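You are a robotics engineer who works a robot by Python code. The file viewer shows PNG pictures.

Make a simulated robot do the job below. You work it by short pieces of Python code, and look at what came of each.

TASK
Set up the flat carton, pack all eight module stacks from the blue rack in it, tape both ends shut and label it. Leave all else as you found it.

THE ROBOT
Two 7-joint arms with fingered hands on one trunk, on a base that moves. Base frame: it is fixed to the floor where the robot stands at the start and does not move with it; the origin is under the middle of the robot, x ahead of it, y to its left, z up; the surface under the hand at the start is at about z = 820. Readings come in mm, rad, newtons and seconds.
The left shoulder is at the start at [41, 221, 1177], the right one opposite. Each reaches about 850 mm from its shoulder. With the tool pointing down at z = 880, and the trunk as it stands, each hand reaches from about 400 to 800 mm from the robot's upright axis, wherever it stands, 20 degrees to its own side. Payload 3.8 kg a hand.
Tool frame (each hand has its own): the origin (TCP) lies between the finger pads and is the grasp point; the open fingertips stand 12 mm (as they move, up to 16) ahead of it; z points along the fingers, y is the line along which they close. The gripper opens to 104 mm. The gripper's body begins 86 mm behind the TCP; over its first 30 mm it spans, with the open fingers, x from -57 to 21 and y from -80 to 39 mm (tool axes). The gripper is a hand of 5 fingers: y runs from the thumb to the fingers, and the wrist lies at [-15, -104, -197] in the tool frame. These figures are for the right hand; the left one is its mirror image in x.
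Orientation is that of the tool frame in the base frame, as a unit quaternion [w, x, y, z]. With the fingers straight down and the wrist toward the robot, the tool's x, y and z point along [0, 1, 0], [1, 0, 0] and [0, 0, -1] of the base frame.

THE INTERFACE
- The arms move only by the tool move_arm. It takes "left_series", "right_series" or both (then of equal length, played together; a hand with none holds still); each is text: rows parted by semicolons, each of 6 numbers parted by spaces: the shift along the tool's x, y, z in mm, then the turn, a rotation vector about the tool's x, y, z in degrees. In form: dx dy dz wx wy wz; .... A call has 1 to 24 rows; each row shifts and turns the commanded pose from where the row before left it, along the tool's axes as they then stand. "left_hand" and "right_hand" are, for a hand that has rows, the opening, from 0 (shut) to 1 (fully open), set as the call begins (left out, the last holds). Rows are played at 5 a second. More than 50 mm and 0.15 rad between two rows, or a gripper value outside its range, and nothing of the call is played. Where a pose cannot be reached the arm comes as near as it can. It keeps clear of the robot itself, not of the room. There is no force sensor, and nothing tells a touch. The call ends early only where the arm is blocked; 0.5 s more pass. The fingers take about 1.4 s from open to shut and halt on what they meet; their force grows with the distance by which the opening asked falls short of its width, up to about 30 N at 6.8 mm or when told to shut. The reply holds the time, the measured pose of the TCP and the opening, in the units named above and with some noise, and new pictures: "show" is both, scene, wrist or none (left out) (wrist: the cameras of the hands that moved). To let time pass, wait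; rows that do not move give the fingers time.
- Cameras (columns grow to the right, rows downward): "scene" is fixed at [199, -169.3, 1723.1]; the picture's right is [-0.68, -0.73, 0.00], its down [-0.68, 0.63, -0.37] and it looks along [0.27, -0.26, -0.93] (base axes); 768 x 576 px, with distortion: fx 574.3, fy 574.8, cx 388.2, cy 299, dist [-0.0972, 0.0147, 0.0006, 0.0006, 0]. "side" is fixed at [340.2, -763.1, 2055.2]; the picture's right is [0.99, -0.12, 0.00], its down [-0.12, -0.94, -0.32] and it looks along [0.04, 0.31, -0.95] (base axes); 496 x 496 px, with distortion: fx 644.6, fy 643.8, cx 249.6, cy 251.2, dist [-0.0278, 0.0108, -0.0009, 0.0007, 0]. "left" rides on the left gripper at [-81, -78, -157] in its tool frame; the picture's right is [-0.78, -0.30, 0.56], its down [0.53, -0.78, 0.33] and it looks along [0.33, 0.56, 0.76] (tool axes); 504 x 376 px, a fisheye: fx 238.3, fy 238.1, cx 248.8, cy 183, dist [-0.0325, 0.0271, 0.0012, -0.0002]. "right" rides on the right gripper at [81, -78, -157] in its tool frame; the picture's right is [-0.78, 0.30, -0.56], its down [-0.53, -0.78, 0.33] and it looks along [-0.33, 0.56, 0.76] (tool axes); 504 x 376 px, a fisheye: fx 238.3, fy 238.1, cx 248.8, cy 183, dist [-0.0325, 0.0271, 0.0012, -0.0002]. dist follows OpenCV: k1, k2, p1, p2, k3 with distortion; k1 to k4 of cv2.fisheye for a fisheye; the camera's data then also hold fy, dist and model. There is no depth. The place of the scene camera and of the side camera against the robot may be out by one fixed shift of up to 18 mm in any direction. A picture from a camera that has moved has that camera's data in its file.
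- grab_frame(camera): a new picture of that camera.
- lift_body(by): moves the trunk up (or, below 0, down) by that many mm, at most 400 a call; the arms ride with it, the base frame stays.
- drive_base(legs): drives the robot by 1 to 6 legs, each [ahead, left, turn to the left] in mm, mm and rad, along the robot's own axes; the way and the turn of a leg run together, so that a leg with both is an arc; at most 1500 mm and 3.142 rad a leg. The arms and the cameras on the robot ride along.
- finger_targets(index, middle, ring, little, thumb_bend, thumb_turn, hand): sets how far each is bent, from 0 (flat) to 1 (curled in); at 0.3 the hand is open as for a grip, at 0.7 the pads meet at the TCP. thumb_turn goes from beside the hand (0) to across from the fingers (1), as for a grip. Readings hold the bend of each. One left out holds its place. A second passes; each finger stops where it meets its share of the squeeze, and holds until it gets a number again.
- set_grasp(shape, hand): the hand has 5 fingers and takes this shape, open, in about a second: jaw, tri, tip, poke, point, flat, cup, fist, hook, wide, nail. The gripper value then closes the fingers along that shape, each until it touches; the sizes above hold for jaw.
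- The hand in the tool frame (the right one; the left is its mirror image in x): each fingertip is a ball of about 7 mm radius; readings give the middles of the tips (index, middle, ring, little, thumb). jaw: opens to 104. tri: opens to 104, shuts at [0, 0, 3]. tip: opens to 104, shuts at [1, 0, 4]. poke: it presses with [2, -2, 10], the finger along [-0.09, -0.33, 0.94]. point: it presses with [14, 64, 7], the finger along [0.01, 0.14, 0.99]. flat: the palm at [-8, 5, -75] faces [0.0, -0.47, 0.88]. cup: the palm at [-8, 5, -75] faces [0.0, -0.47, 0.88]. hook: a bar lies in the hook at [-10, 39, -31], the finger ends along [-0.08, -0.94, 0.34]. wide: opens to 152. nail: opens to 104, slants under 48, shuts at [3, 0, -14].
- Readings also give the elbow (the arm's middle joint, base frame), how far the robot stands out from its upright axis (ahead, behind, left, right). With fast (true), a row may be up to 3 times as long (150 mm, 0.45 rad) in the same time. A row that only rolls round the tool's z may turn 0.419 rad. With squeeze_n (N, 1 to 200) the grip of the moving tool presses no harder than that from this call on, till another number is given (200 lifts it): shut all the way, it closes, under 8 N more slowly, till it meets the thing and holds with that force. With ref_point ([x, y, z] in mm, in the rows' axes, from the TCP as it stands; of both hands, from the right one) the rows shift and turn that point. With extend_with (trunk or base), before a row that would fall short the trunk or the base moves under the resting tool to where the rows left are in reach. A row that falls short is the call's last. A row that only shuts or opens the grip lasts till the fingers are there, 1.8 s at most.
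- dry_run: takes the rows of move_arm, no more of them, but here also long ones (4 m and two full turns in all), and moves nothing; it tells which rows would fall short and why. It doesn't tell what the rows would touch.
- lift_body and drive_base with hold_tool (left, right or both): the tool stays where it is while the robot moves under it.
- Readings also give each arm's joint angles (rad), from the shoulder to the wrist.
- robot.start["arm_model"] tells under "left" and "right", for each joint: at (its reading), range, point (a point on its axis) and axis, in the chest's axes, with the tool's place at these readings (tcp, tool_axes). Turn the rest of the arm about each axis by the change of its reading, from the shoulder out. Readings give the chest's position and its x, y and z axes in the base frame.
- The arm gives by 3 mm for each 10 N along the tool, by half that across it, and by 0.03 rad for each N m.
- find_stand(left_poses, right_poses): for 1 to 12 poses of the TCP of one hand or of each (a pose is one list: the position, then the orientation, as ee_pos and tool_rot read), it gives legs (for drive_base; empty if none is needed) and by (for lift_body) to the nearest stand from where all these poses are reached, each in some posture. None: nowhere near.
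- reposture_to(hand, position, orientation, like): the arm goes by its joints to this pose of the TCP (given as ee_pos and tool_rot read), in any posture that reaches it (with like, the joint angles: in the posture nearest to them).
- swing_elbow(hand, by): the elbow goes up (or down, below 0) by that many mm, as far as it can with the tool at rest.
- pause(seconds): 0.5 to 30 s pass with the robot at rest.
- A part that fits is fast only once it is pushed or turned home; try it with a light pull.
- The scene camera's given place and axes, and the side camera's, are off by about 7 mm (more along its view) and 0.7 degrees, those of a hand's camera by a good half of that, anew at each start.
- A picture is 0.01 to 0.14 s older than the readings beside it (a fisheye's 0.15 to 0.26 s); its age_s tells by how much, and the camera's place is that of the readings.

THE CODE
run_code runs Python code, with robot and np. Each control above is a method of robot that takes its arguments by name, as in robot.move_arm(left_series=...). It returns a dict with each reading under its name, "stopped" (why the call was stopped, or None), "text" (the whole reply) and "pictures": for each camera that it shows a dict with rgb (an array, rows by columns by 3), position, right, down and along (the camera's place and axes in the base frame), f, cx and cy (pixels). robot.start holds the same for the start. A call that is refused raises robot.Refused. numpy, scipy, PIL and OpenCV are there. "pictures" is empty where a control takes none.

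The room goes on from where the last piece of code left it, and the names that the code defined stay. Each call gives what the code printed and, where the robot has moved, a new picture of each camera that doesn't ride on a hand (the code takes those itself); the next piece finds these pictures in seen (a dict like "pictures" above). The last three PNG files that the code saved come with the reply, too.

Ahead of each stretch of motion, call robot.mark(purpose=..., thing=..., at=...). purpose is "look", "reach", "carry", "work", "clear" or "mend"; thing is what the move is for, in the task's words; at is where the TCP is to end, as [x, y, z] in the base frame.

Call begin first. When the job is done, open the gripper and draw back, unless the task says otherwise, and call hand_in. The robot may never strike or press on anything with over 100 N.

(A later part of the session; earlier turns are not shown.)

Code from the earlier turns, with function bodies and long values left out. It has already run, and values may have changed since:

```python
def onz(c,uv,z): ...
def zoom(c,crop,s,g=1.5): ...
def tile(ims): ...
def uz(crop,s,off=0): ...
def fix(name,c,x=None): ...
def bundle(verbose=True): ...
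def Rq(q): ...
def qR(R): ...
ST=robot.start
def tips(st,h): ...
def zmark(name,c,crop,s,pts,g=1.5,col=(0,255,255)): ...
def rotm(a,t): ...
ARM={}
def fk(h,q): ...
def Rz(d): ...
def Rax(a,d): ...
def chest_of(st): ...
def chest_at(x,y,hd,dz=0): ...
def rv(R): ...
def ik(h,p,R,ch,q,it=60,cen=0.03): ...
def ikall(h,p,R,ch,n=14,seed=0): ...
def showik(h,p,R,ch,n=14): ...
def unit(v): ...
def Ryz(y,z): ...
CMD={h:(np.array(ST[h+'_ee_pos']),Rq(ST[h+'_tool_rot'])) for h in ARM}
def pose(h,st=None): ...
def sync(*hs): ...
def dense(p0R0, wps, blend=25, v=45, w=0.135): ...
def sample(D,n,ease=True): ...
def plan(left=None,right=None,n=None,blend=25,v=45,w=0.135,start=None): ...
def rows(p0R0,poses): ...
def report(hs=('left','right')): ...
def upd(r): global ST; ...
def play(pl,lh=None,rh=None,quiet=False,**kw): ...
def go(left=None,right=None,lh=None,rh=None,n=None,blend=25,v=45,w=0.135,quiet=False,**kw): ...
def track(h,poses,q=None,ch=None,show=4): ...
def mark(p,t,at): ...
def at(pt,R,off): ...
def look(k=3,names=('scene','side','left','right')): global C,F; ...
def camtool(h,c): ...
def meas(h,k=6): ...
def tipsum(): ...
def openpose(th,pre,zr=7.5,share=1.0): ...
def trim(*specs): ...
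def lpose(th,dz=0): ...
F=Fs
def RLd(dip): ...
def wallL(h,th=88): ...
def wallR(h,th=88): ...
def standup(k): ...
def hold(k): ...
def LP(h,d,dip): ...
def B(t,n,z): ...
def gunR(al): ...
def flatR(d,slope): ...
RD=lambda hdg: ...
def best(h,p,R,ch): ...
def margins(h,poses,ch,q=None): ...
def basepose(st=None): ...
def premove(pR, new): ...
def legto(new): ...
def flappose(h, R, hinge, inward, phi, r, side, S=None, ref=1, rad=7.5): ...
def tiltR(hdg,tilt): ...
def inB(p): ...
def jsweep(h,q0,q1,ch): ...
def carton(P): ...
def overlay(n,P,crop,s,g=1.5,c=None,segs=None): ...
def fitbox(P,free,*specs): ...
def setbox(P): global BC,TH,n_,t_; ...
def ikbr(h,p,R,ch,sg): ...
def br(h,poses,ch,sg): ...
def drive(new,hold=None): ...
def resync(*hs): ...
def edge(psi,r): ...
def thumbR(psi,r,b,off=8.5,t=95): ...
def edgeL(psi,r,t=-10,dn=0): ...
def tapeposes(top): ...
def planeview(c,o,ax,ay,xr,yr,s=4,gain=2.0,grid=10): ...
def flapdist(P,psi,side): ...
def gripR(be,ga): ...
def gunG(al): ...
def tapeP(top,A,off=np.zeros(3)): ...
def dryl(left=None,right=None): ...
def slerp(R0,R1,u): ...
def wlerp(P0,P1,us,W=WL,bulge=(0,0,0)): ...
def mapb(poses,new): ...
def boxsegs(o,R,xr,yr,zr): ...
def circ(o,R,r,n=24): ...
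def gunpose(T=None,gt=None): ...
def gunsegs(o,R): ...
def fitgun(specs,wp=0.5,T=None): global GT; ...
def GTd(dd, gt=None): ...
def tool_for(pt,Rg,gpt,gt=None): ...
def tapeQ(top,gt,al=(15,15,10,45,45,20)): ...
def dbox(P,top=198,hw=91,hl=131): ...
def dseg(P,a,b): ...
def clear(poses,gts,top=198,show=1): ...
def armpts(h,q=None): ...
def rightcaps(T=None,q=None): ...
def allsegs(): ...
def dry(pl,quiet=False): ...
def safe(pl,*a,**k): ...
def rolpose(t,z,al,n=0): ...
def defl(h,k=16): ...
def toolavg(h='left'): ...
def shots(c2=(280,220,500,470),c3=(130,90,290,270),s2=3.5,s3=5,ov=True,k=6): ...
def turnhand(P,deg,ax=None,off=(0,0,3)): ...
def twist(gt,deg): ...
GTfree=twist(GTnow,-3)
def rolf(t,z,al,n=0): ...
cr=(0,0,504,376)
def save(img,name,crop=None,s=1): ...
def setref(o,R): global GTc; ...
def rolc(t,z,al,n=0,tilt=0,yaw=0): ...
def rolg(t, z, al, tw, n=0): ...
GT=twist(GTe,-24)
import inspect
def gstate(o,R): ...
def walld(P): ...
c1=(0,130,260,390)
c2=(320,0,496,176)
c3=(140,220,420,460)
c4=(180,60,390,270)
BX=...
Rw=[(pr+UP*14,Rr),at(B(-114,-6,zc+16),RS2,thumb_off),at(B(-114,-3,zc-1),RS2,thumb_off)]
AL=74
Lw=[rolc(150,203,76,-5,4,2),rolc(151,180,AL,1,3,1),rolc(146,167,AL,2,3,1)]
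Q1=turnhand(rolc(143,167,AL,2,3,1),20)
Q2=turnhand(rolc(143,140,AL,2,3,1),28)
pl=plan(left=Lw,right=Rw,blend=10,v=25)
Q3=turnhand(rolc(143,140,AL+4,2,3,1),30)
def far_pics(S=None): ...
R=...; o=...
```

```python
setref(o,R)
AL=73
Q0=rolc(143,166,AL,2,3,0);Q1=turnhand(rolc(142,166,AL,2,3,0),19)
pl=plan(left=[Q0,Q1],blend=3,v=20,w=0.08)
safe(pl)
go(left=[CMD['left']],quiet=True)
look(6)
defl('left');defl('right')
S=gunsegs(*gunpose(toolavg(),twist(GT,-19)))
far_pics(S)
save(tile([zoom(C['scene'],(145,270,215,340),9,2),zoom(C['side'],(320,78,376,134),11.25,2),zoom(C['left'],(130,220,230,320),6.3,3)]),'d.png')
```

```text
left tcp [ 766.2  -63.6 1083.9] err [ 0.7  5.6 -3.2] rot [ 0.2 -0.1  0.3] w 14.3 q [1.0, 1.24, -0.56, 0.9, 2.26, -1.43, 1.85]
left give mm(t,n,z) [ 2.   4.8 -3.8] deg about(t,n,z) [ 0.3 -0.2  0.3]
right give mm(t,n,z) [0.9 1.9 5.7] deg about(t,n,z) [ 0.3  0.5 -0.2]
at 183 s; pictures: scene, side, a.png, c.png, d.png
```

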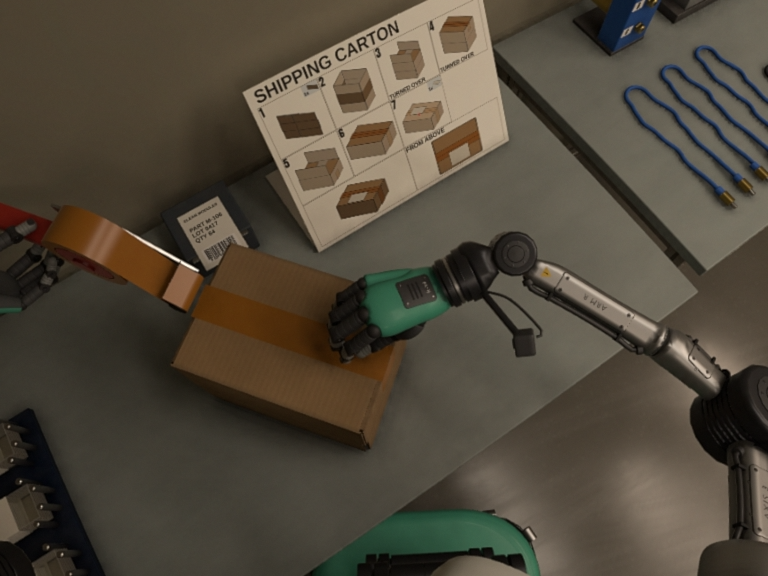

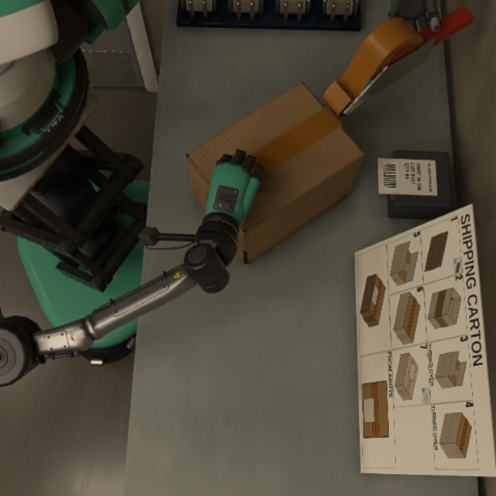

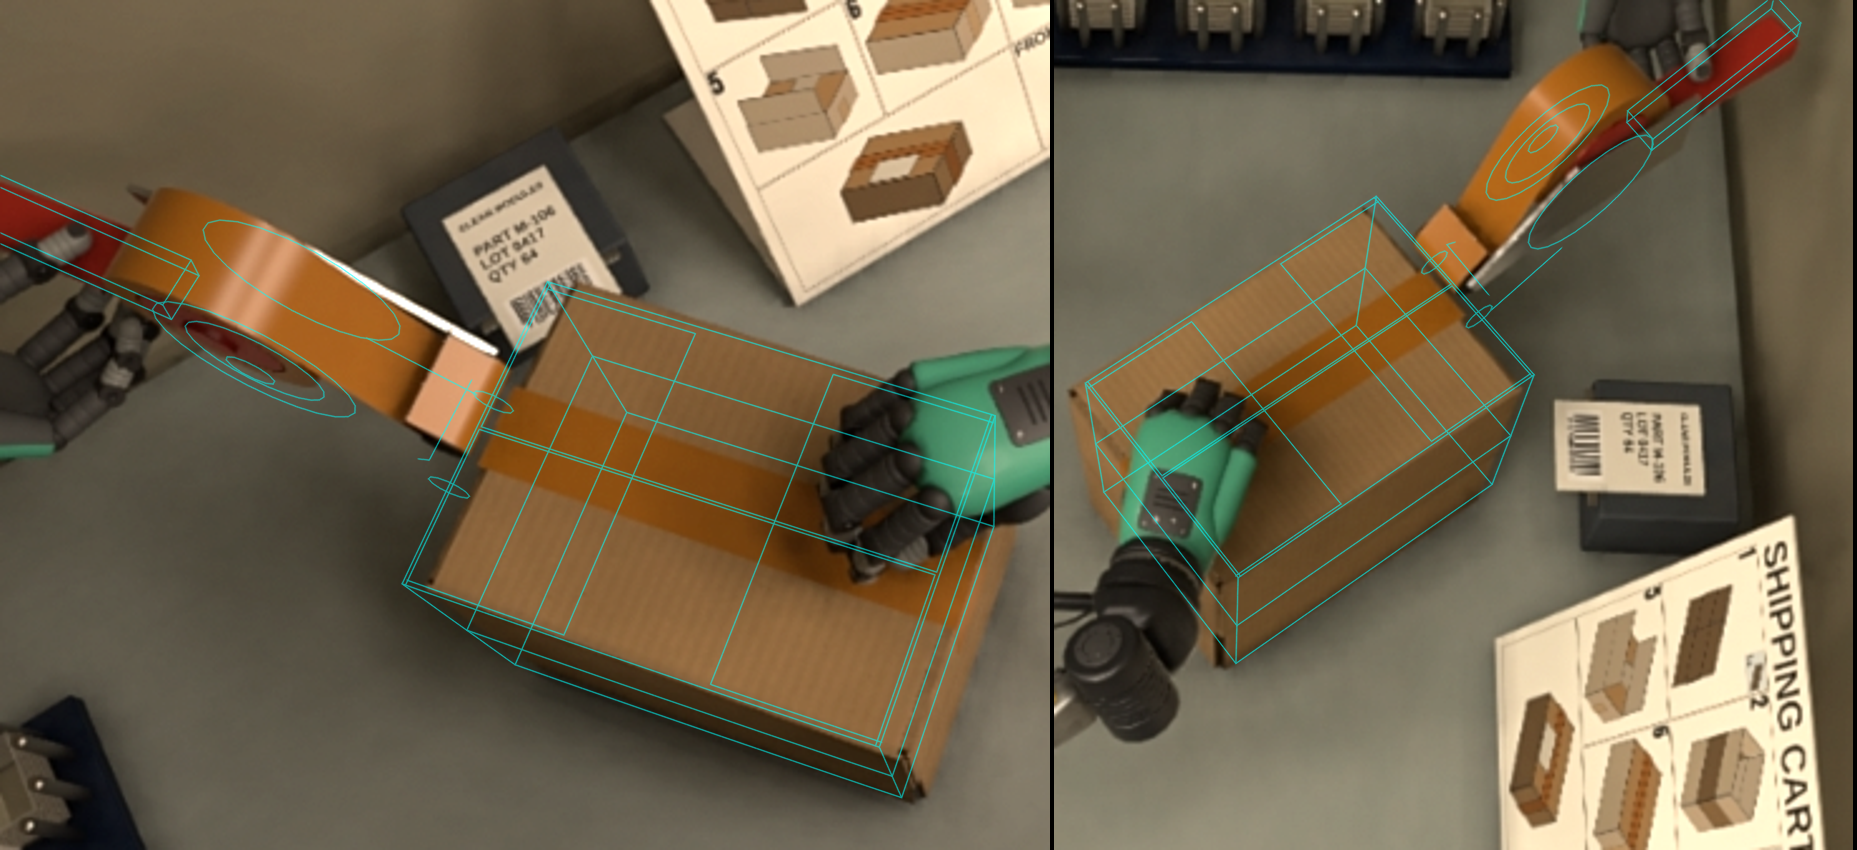

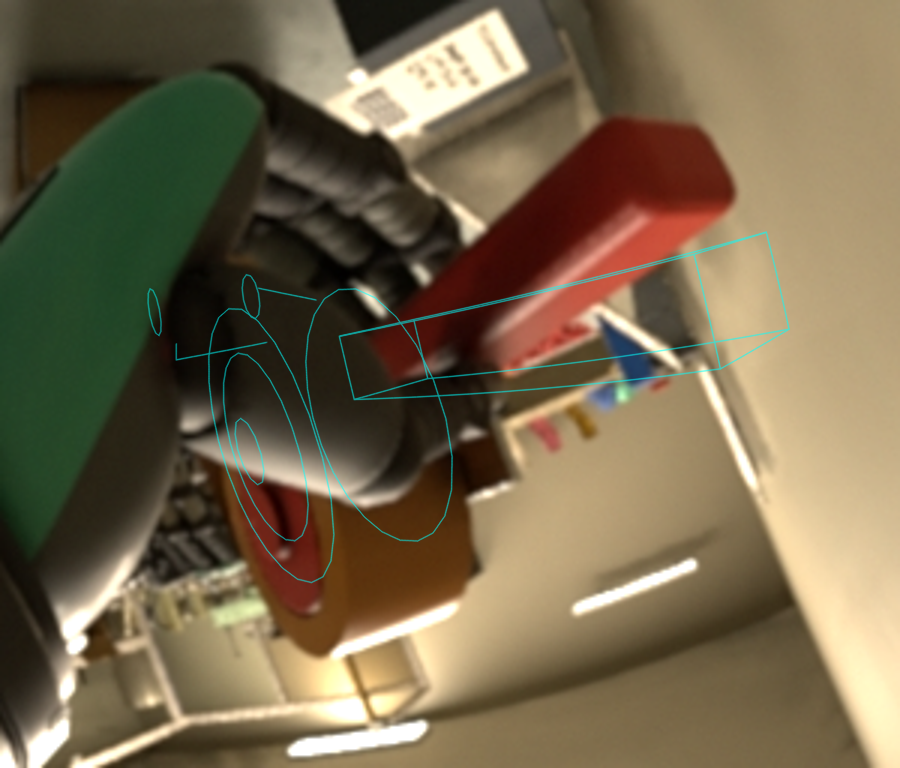

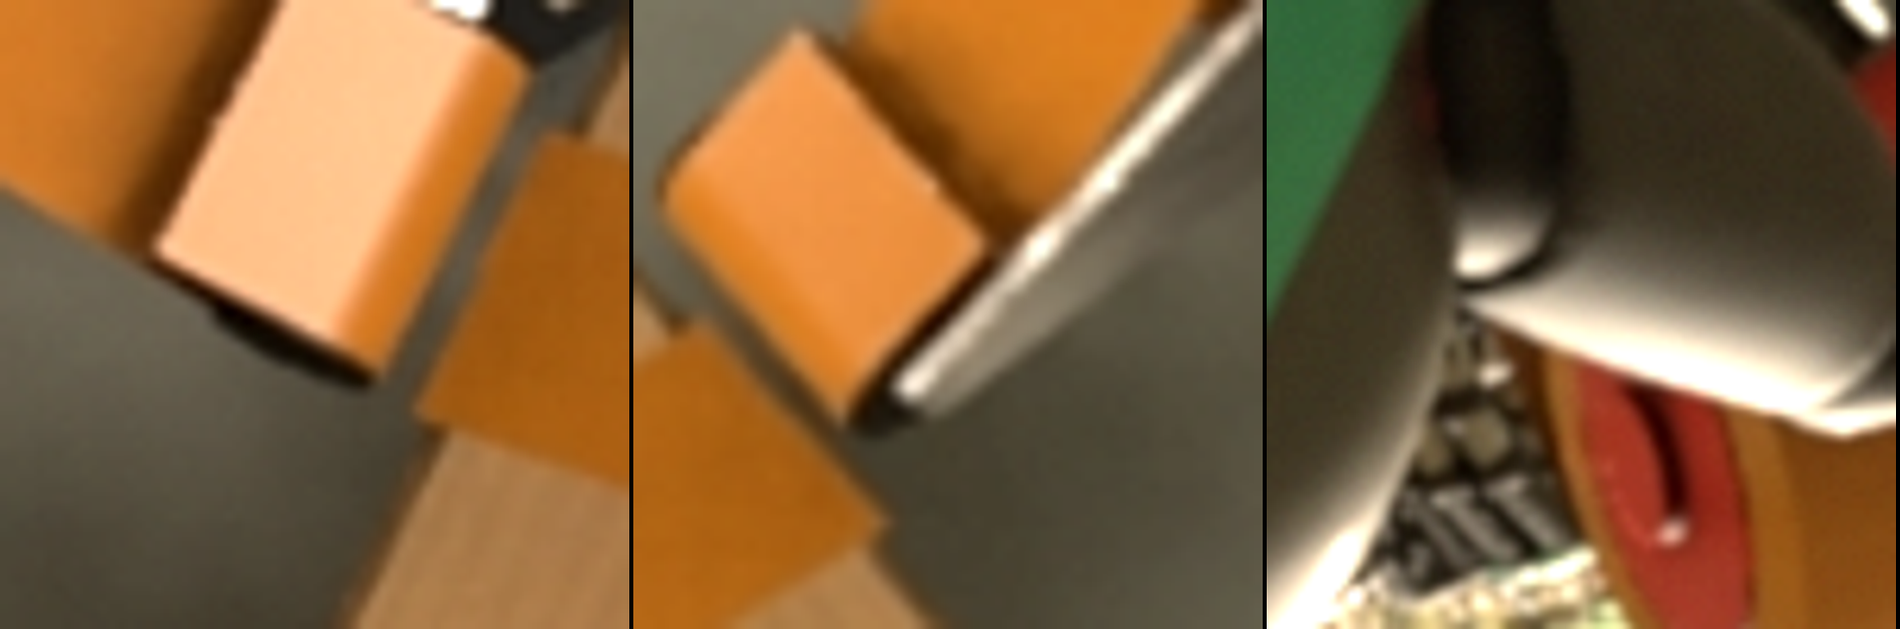

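```python
print([inB(x).round(1) for x in tips(ST,'right')], ST['right_bend'],ST['right_width'])
print('cmd',inB(CMD['right'][0]),'meas',inB(meas('right',16)[0]))
save(zoom(C['right'],cr,3.5,1.8),'a.png')
save(zoom(C['left'],(0,0,504,376),3,2.5),'b.png')
save(tile([zoom(C['scene'],c3,3.4,1.7),zoom(C['side'],c4,3.9,1.7)]),'c.png')
```

```text
[array([-100.8,   15.8,  218.7]), array([-90.2,   1.6, 219.2]), array([-80.5, -11. , 222.9]), array([-75.2, -27.4, 233.3]), array([-112.8,   -1.5,  204.7])] [0.66, 0.66, 0.66, 0.66, 0.66, 1.0] 10.9
cmd [-106.8    1.5  208.2] meas [-106.     3.4  213.9]
at 183 s; pictures: a.png, b.png, c.png
```

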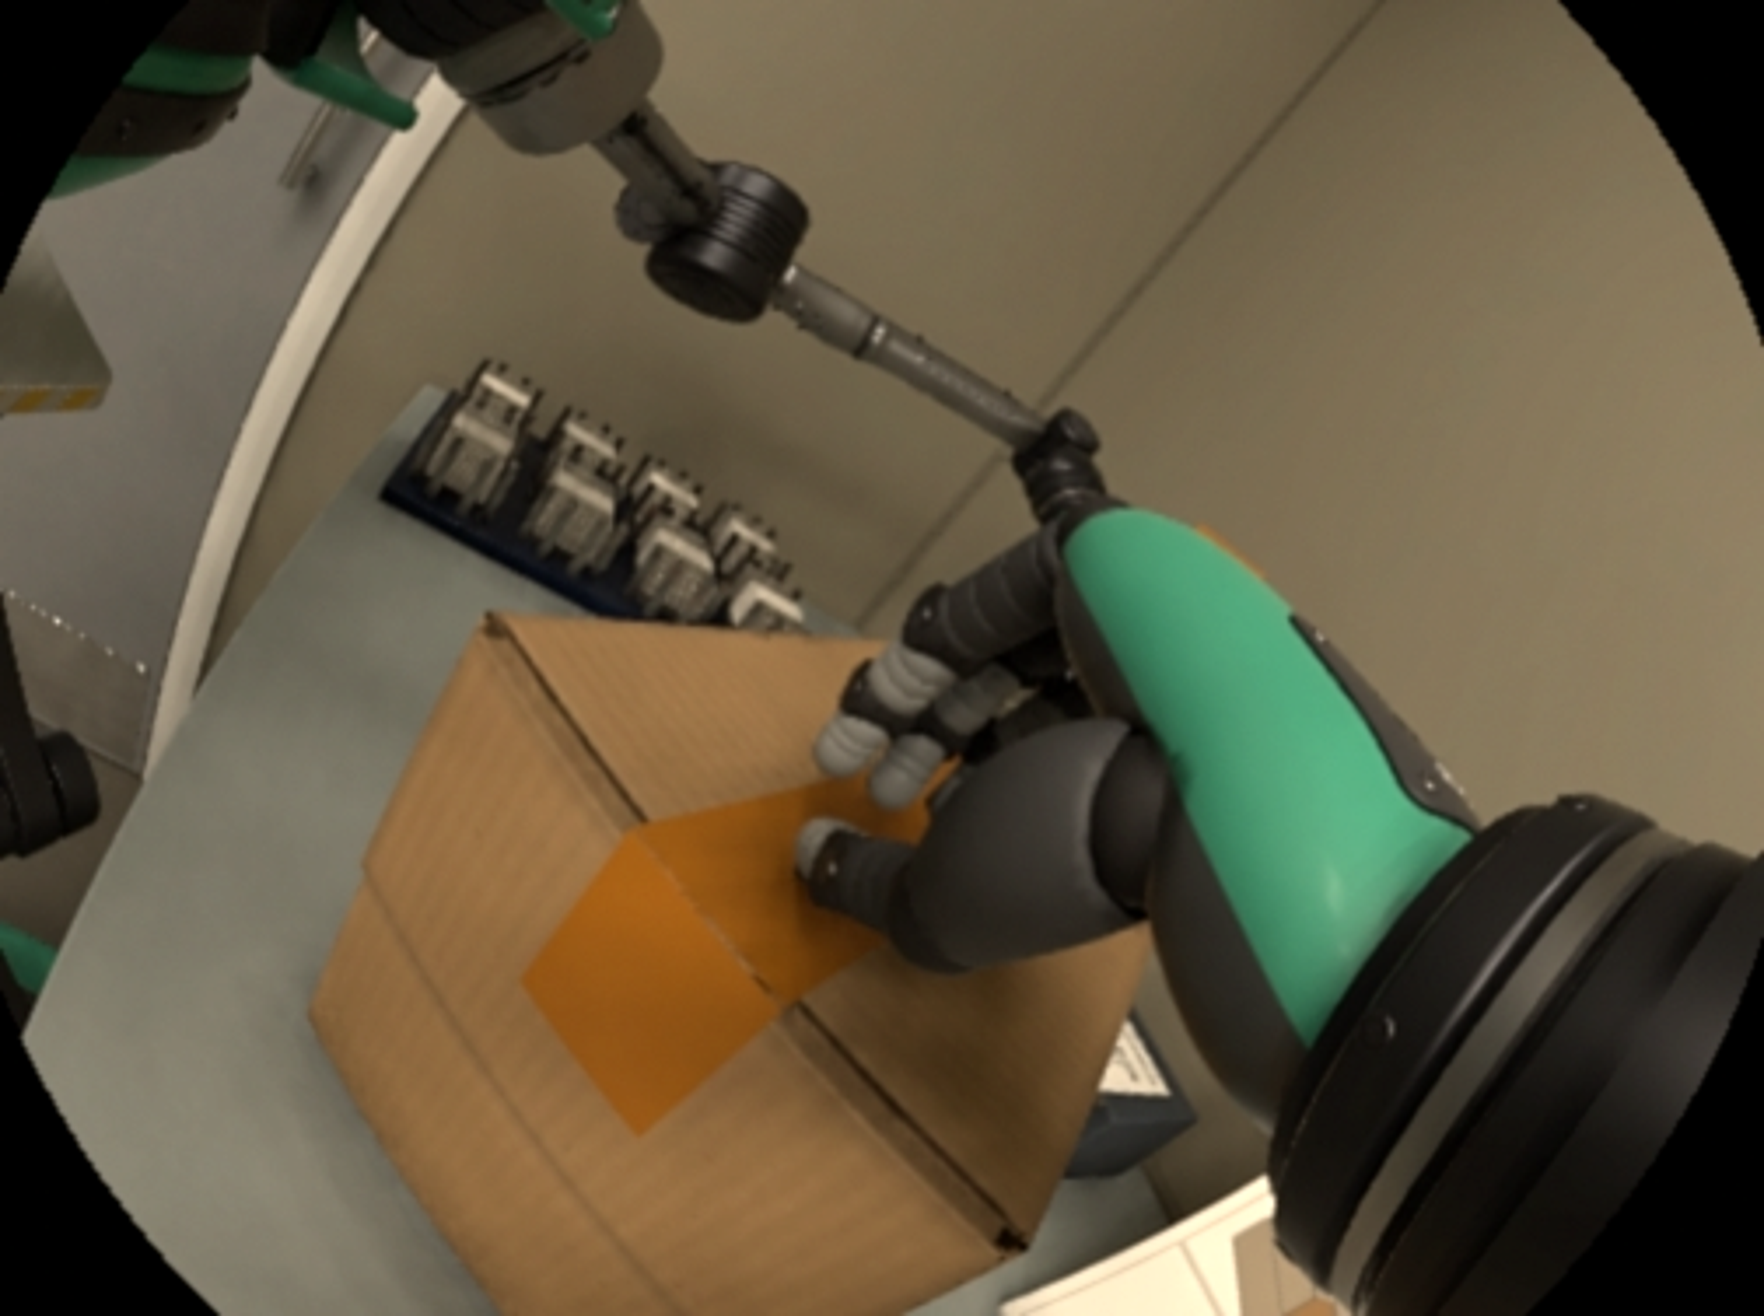

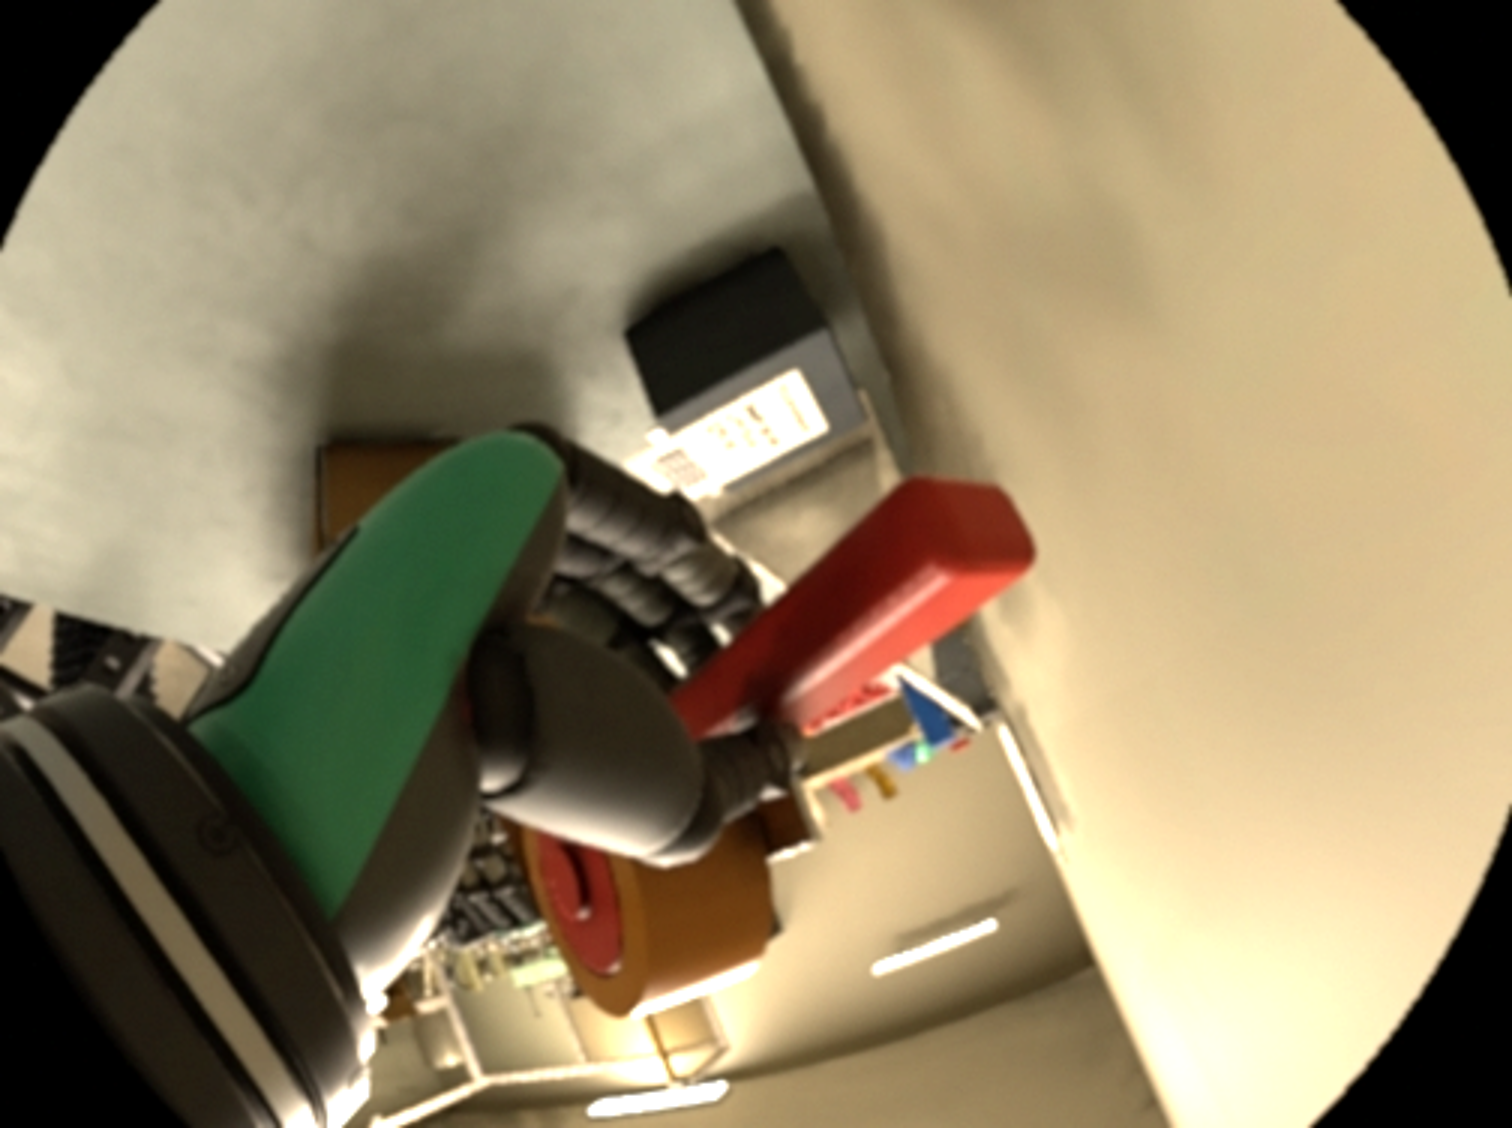

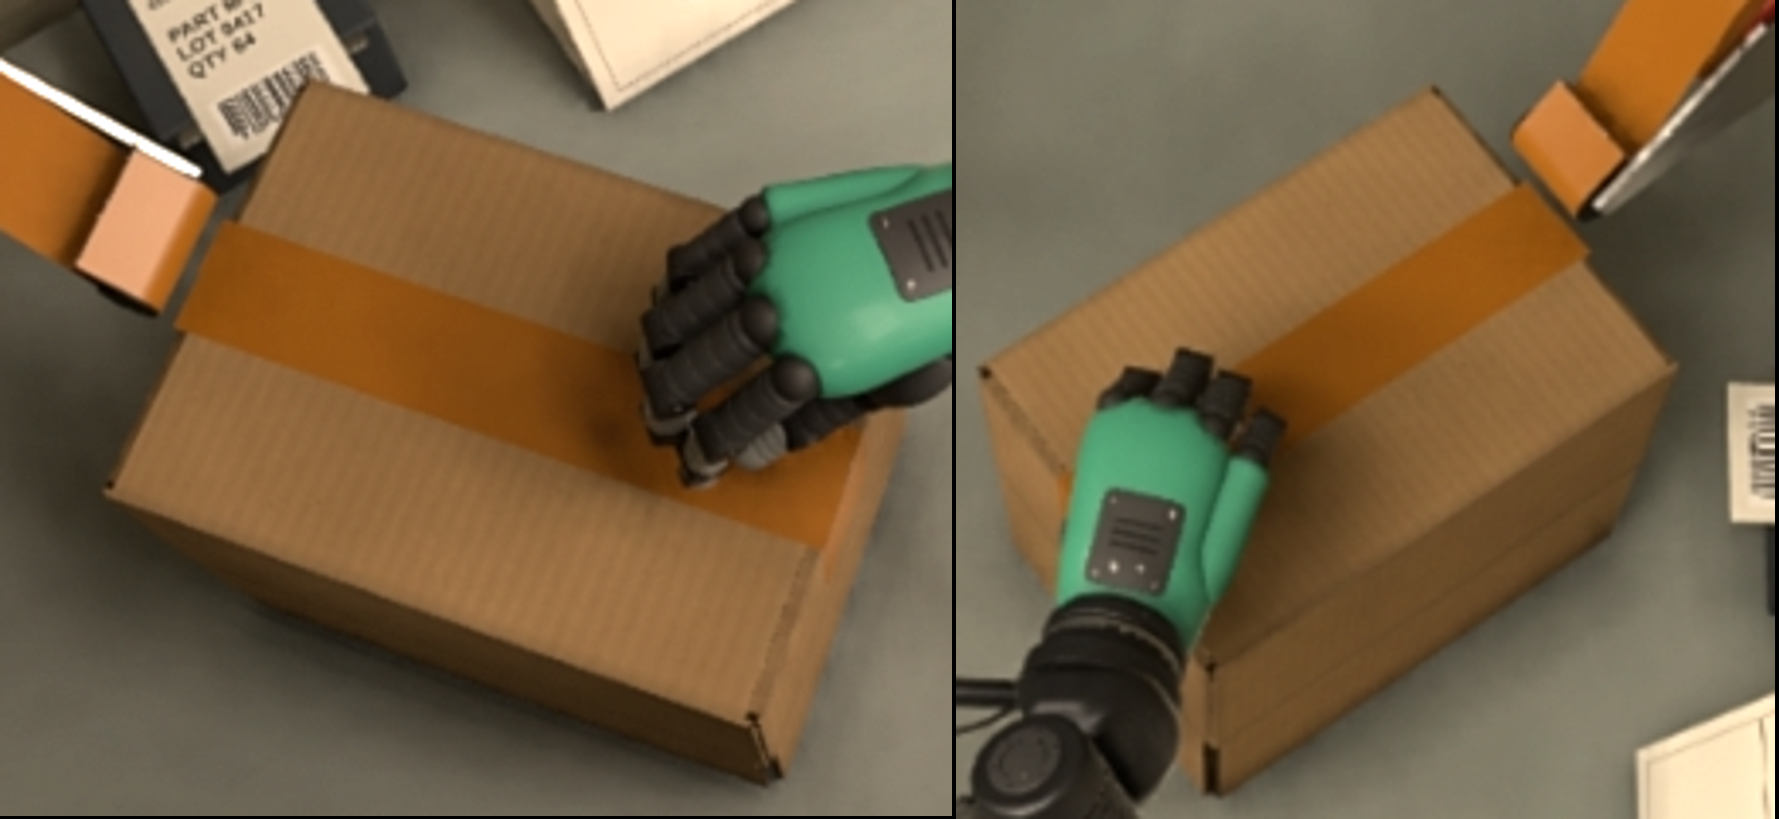

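```python
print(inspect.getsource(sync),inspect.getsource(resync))
BX=fitbox(BX,['x','y','h','sk'],('scene',uz(c3,3.4),{'wfr':(308,80),'wfl':(104,490),'wnl':(756,722)}),
 ('side',uz(c4,3.9,956),{'wfl':(1437,86),'wfr':(1678,366),'wnl':(978,370),'wnr':(1210,668)}),
 ('right',uz(cr,3.5),{'wnr':(1022,1256),'wnl':(484,618),'gnl':(312,1012)}))
setbox(BX)
cA=(0,130,420,470);cB=(180,0,496,336)
o,R=fitgun([('scene',uz(cA,2.5),{'knob':(228,342),'rol':(440,444),'bl':(407,420),'blb':(450,332)}),
 ('side',uz(cB,2.53,1054),{'rolb':(1472,286),'blb':(1486,253),'bl':(1446,206),'tail':(1785,30)}),
 ('left',uz((100,120,400,376),3),{'knob':(280,528),'tail':(674,163)})],0.2,T=toolavg())
gstate(o,R);print('tool in gun',np.degrees(rv(GT[1].T@GTfree[1])))
far_pics(gunsegs(o,R))
```

```text
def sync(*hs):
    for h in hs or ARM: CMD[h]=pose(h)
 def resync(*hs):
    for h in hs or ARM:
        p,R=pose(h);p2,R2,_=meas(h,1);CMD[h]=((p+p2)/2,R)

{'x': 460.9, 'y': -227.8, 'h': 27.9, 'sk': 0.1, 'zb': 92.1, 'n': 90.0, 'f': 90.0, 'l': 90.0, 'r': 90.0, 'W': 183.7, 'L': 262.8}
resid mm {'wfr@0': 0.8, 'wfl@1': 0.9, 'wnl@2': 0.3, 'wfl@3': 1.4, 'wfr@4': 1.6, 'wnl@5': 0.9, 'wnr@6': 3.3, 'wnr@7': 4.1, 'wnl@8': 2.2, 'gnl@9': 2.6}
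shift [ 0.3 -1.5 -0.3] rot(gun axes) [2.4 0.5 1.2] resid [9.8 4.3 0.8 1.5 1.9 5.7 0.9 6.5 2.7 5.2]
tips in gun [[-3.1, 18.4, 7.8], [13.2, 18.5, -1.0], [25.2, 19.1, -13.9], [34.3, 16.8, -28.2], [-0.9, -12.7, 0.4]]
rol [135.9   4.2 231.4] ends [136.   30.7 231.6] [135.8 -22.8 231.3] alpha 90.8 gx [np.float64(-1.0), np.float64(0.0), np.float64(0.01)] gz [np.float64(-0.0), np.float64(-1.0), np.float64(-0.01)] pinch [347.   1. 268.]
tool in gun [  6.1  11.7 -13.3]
at 183 s; pictures: b.png, a.png, c.png
```

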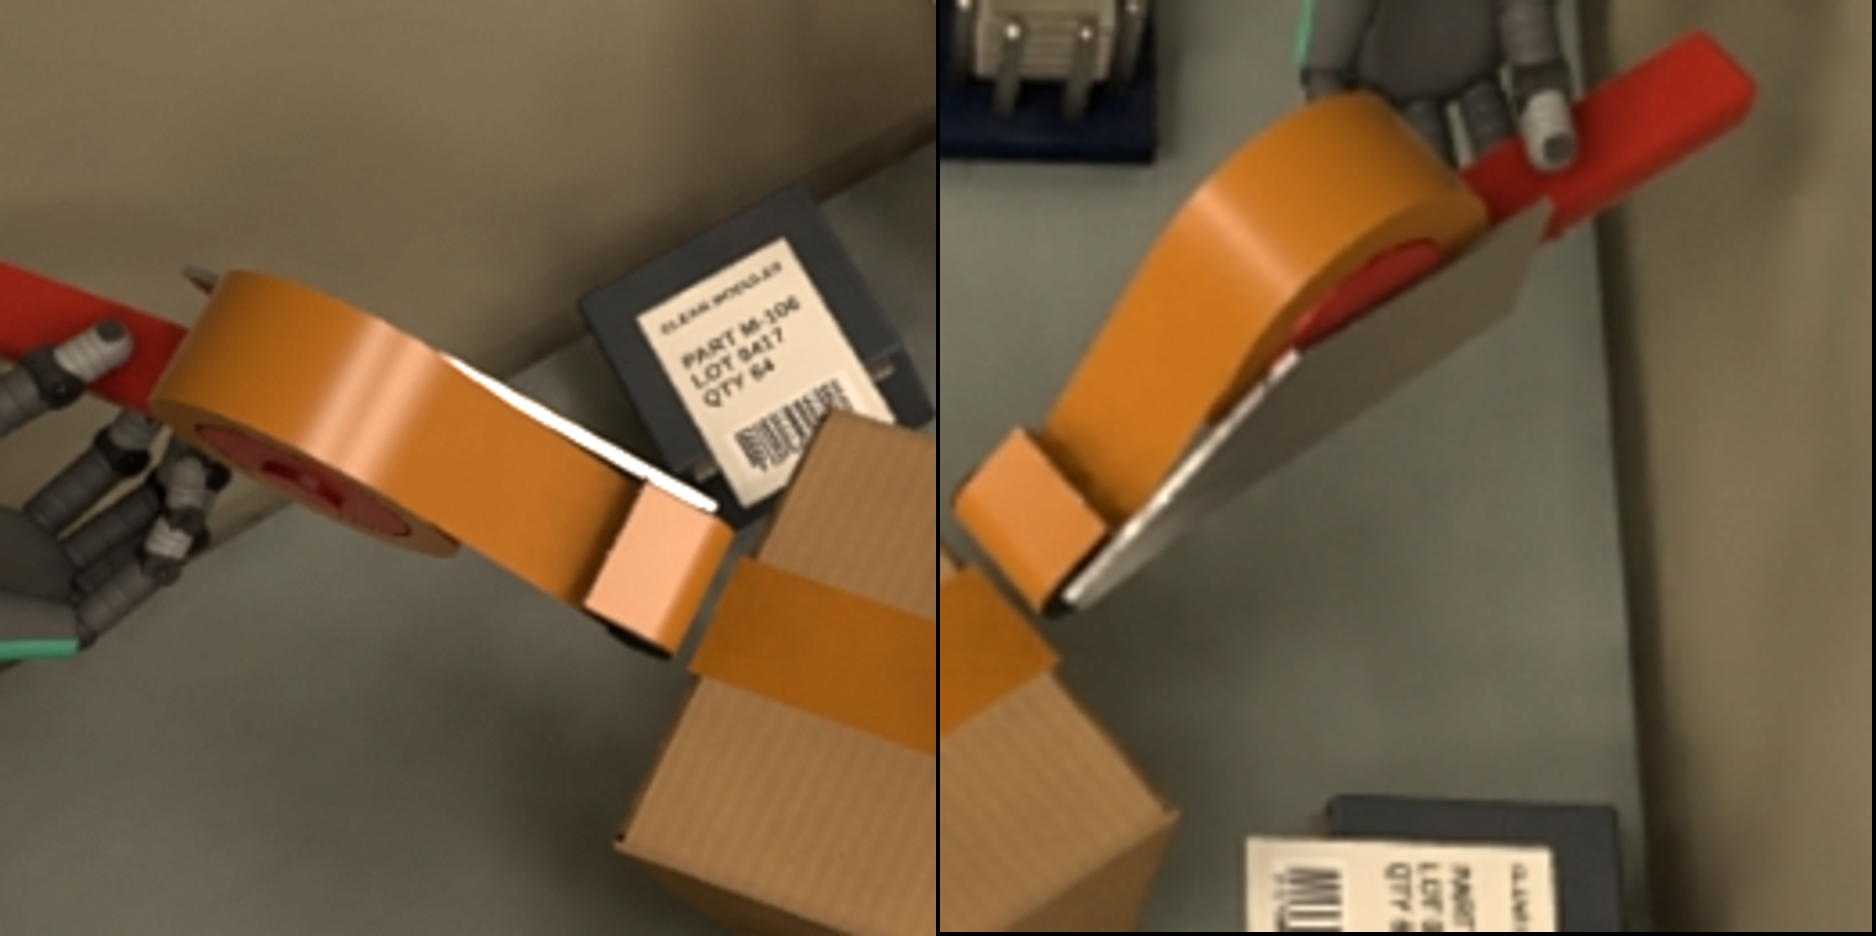

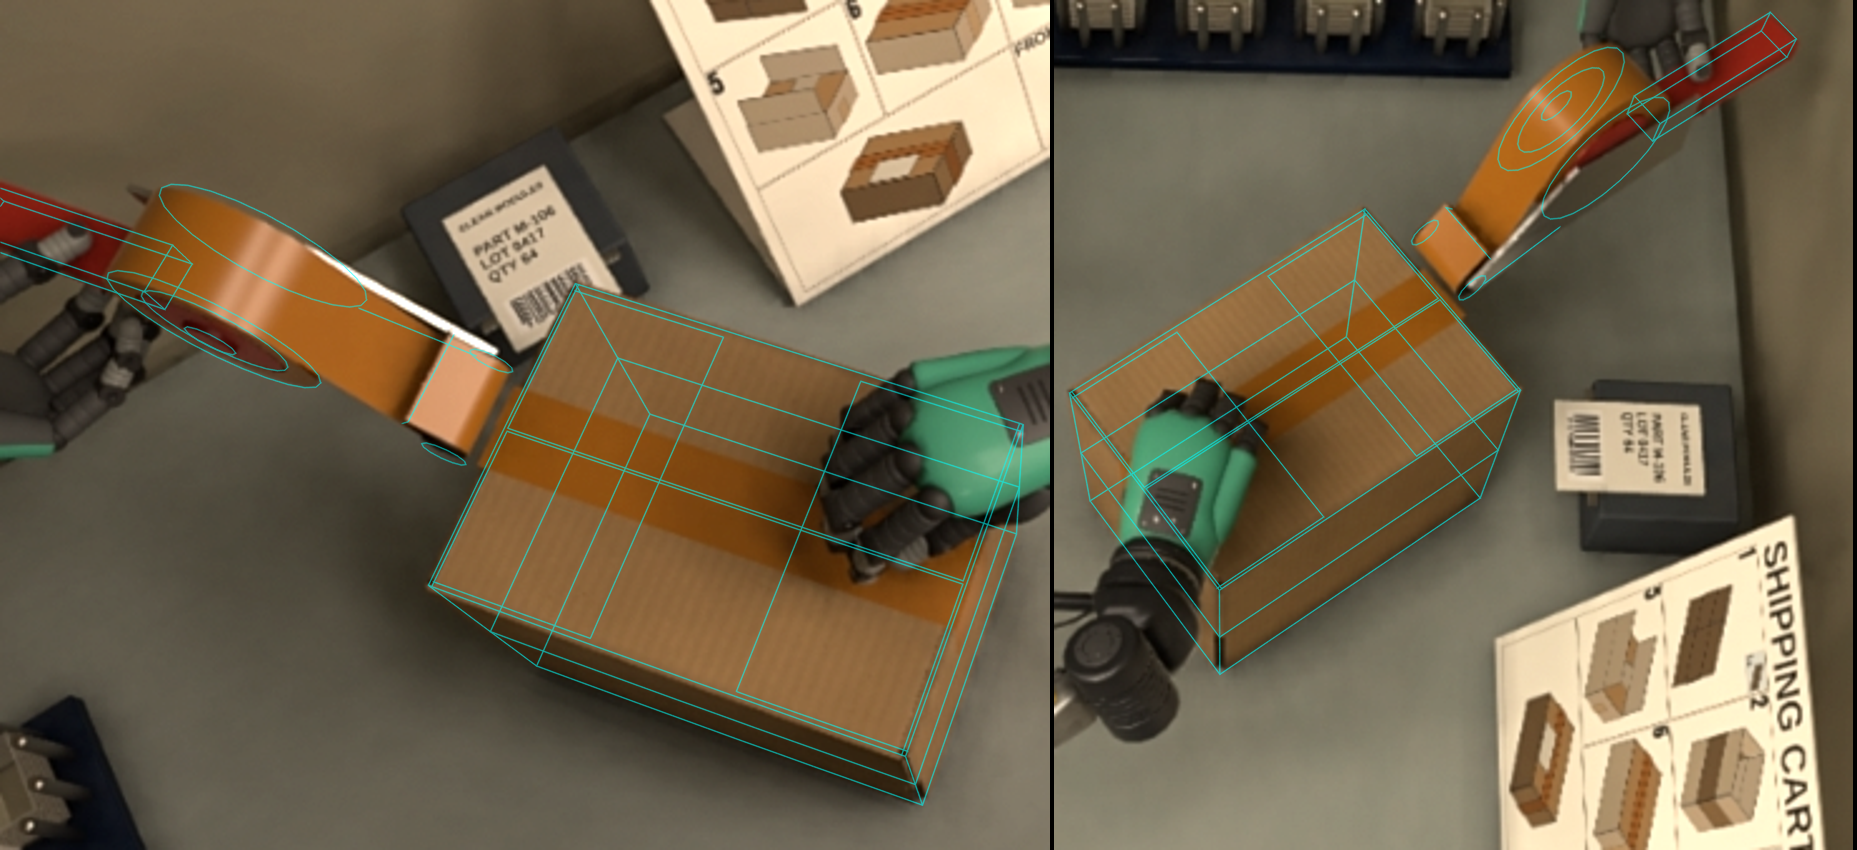

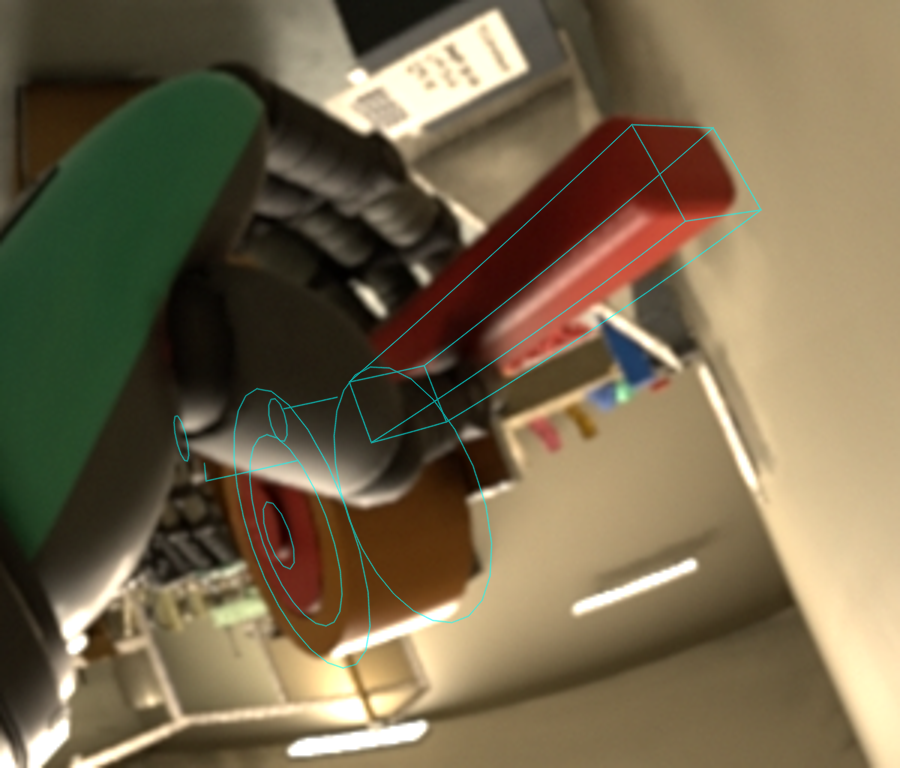

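```python
for h in ARM:
    p,Rm,_=meas(h,16);CMD[h]=(p,Rm)
setref(o,R)
pr,Rr=CMD['right'];thumb_off=Rr.T@(tips(ST,'right')[4]-pose('right')[0]);print(inB(pr+Rr@thumb_off))
Rw=[at(B(-112,-2,207),Rr,thumb_off),at(B(-114,-2,197.5),Rr,thumb_off)]
AL=76
Lw=[rolc(153,205,83,2,0,0),rolc(148,168,AL,1,0,0)]
Q0=rolc(143,166,AL,1,0,0);Q1=turnhand(rolc(141.5,166,AL,1,0,0),17)
assert dry(plan(left=Lw+[Q0,Q1,turnhand(rolc(141.5,140,AL,1,0,0),27)]),True)
mark('mend','carton: brace it on the seam line',Rw[-1][0])
safe(plan(left=Lw,right=Rw,blend=8,v=20))
defl('right');print(inB(tips(ST,'right')[4]),ST['right_bend'],ST['right_width'])
```

```text
[-98.5  -0.8 203.6]
left tcp [ 763.8  -65.1 1073.6] err [0.3 2.3 1.4] rot [-0.1 -0.3 -0. ] w 14.3 q [0.89, 1.32, -0.56, 1.07, 2.22, -1.25, 1.72]
right tcp [ 366.5 -275.  1030.9] err [1.2 0.5 2.6] rot [ 0.1 -0.1 -0. ] w 10.9 q [1.24, 0.56, -1.17, 1.67, -0.81, 0.99, 1.99]
right give mm(t,n,z) [-0.   0.5  2.1] deg about(t,n,z) [ 0.1 -0.1 -0.1]
[-110.8   -1.2  202.5] [0.66, 0.66, 0.66, 0.66, 0.65, 1.0] 10.9
at 184 s; pictures: scene, side
```

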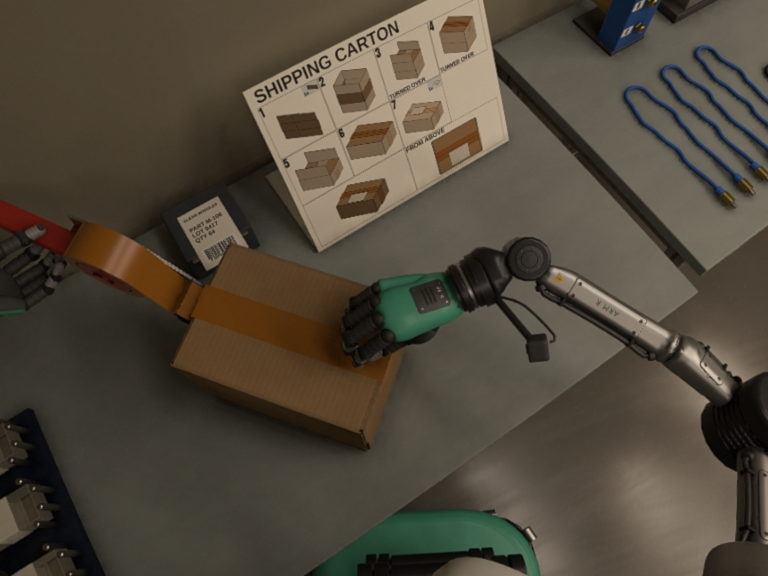

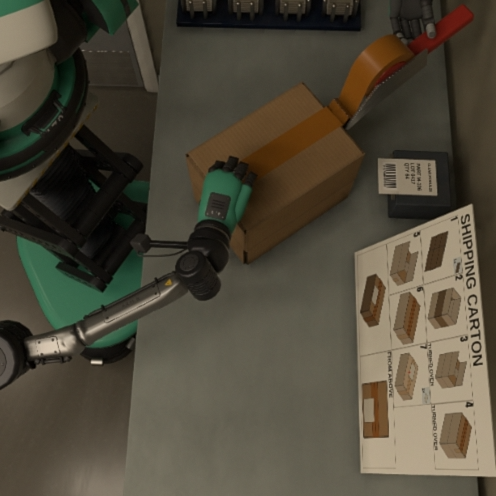

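```python
mark('work','tape on the far end wall',Q1[0])
Rp=at(B(-114,-2,195),Rr,thumb_off)
pl=plan(left=[Q0,Q1],blend=3,v=20,w=0.07);n=len(pl['left']);pl['right']=[Rp]*n
safe(pl)
look(6)
defl('left');defl('right')
far_pics()
save(tile([zoom(C['scene'],(155,270,225,340),9,2),zoom(C['side'],(315,82,371,138),11.25,2),zoom(C['left'],(130,220,230,320),6.3,3)]),'d.png')
```

```text
left tcp [ 758.5  -64.9 1070. ] err [0.8 5.6 0.2] rot [ 0.5 -1.3  0.3] w 15.6 q [0.9, 1.25, -0.54, 0.95, 2.31, -1.38, 1.84]
right tcp [ 364.7 -278.2 1032.5] err [-0.6 -2.7  6.7] rot [0. 0. 0.] w 10.8 q [1.25, 0.56, -1.17, 1.67, -0.81, 1.0, 2.0]
left give mm(t,n,z) [ 4.6  3.4 -1.5] deg about(t,n,z) [-0.  -1.4  0.1]
right give mm(t,n,z) [-2.1  0.6  7.4] deg about(t,n,z) [ 0.2  0.1 -0. ]
at 185 s; pictures: scene, side, a.png, c.png, d.png
```

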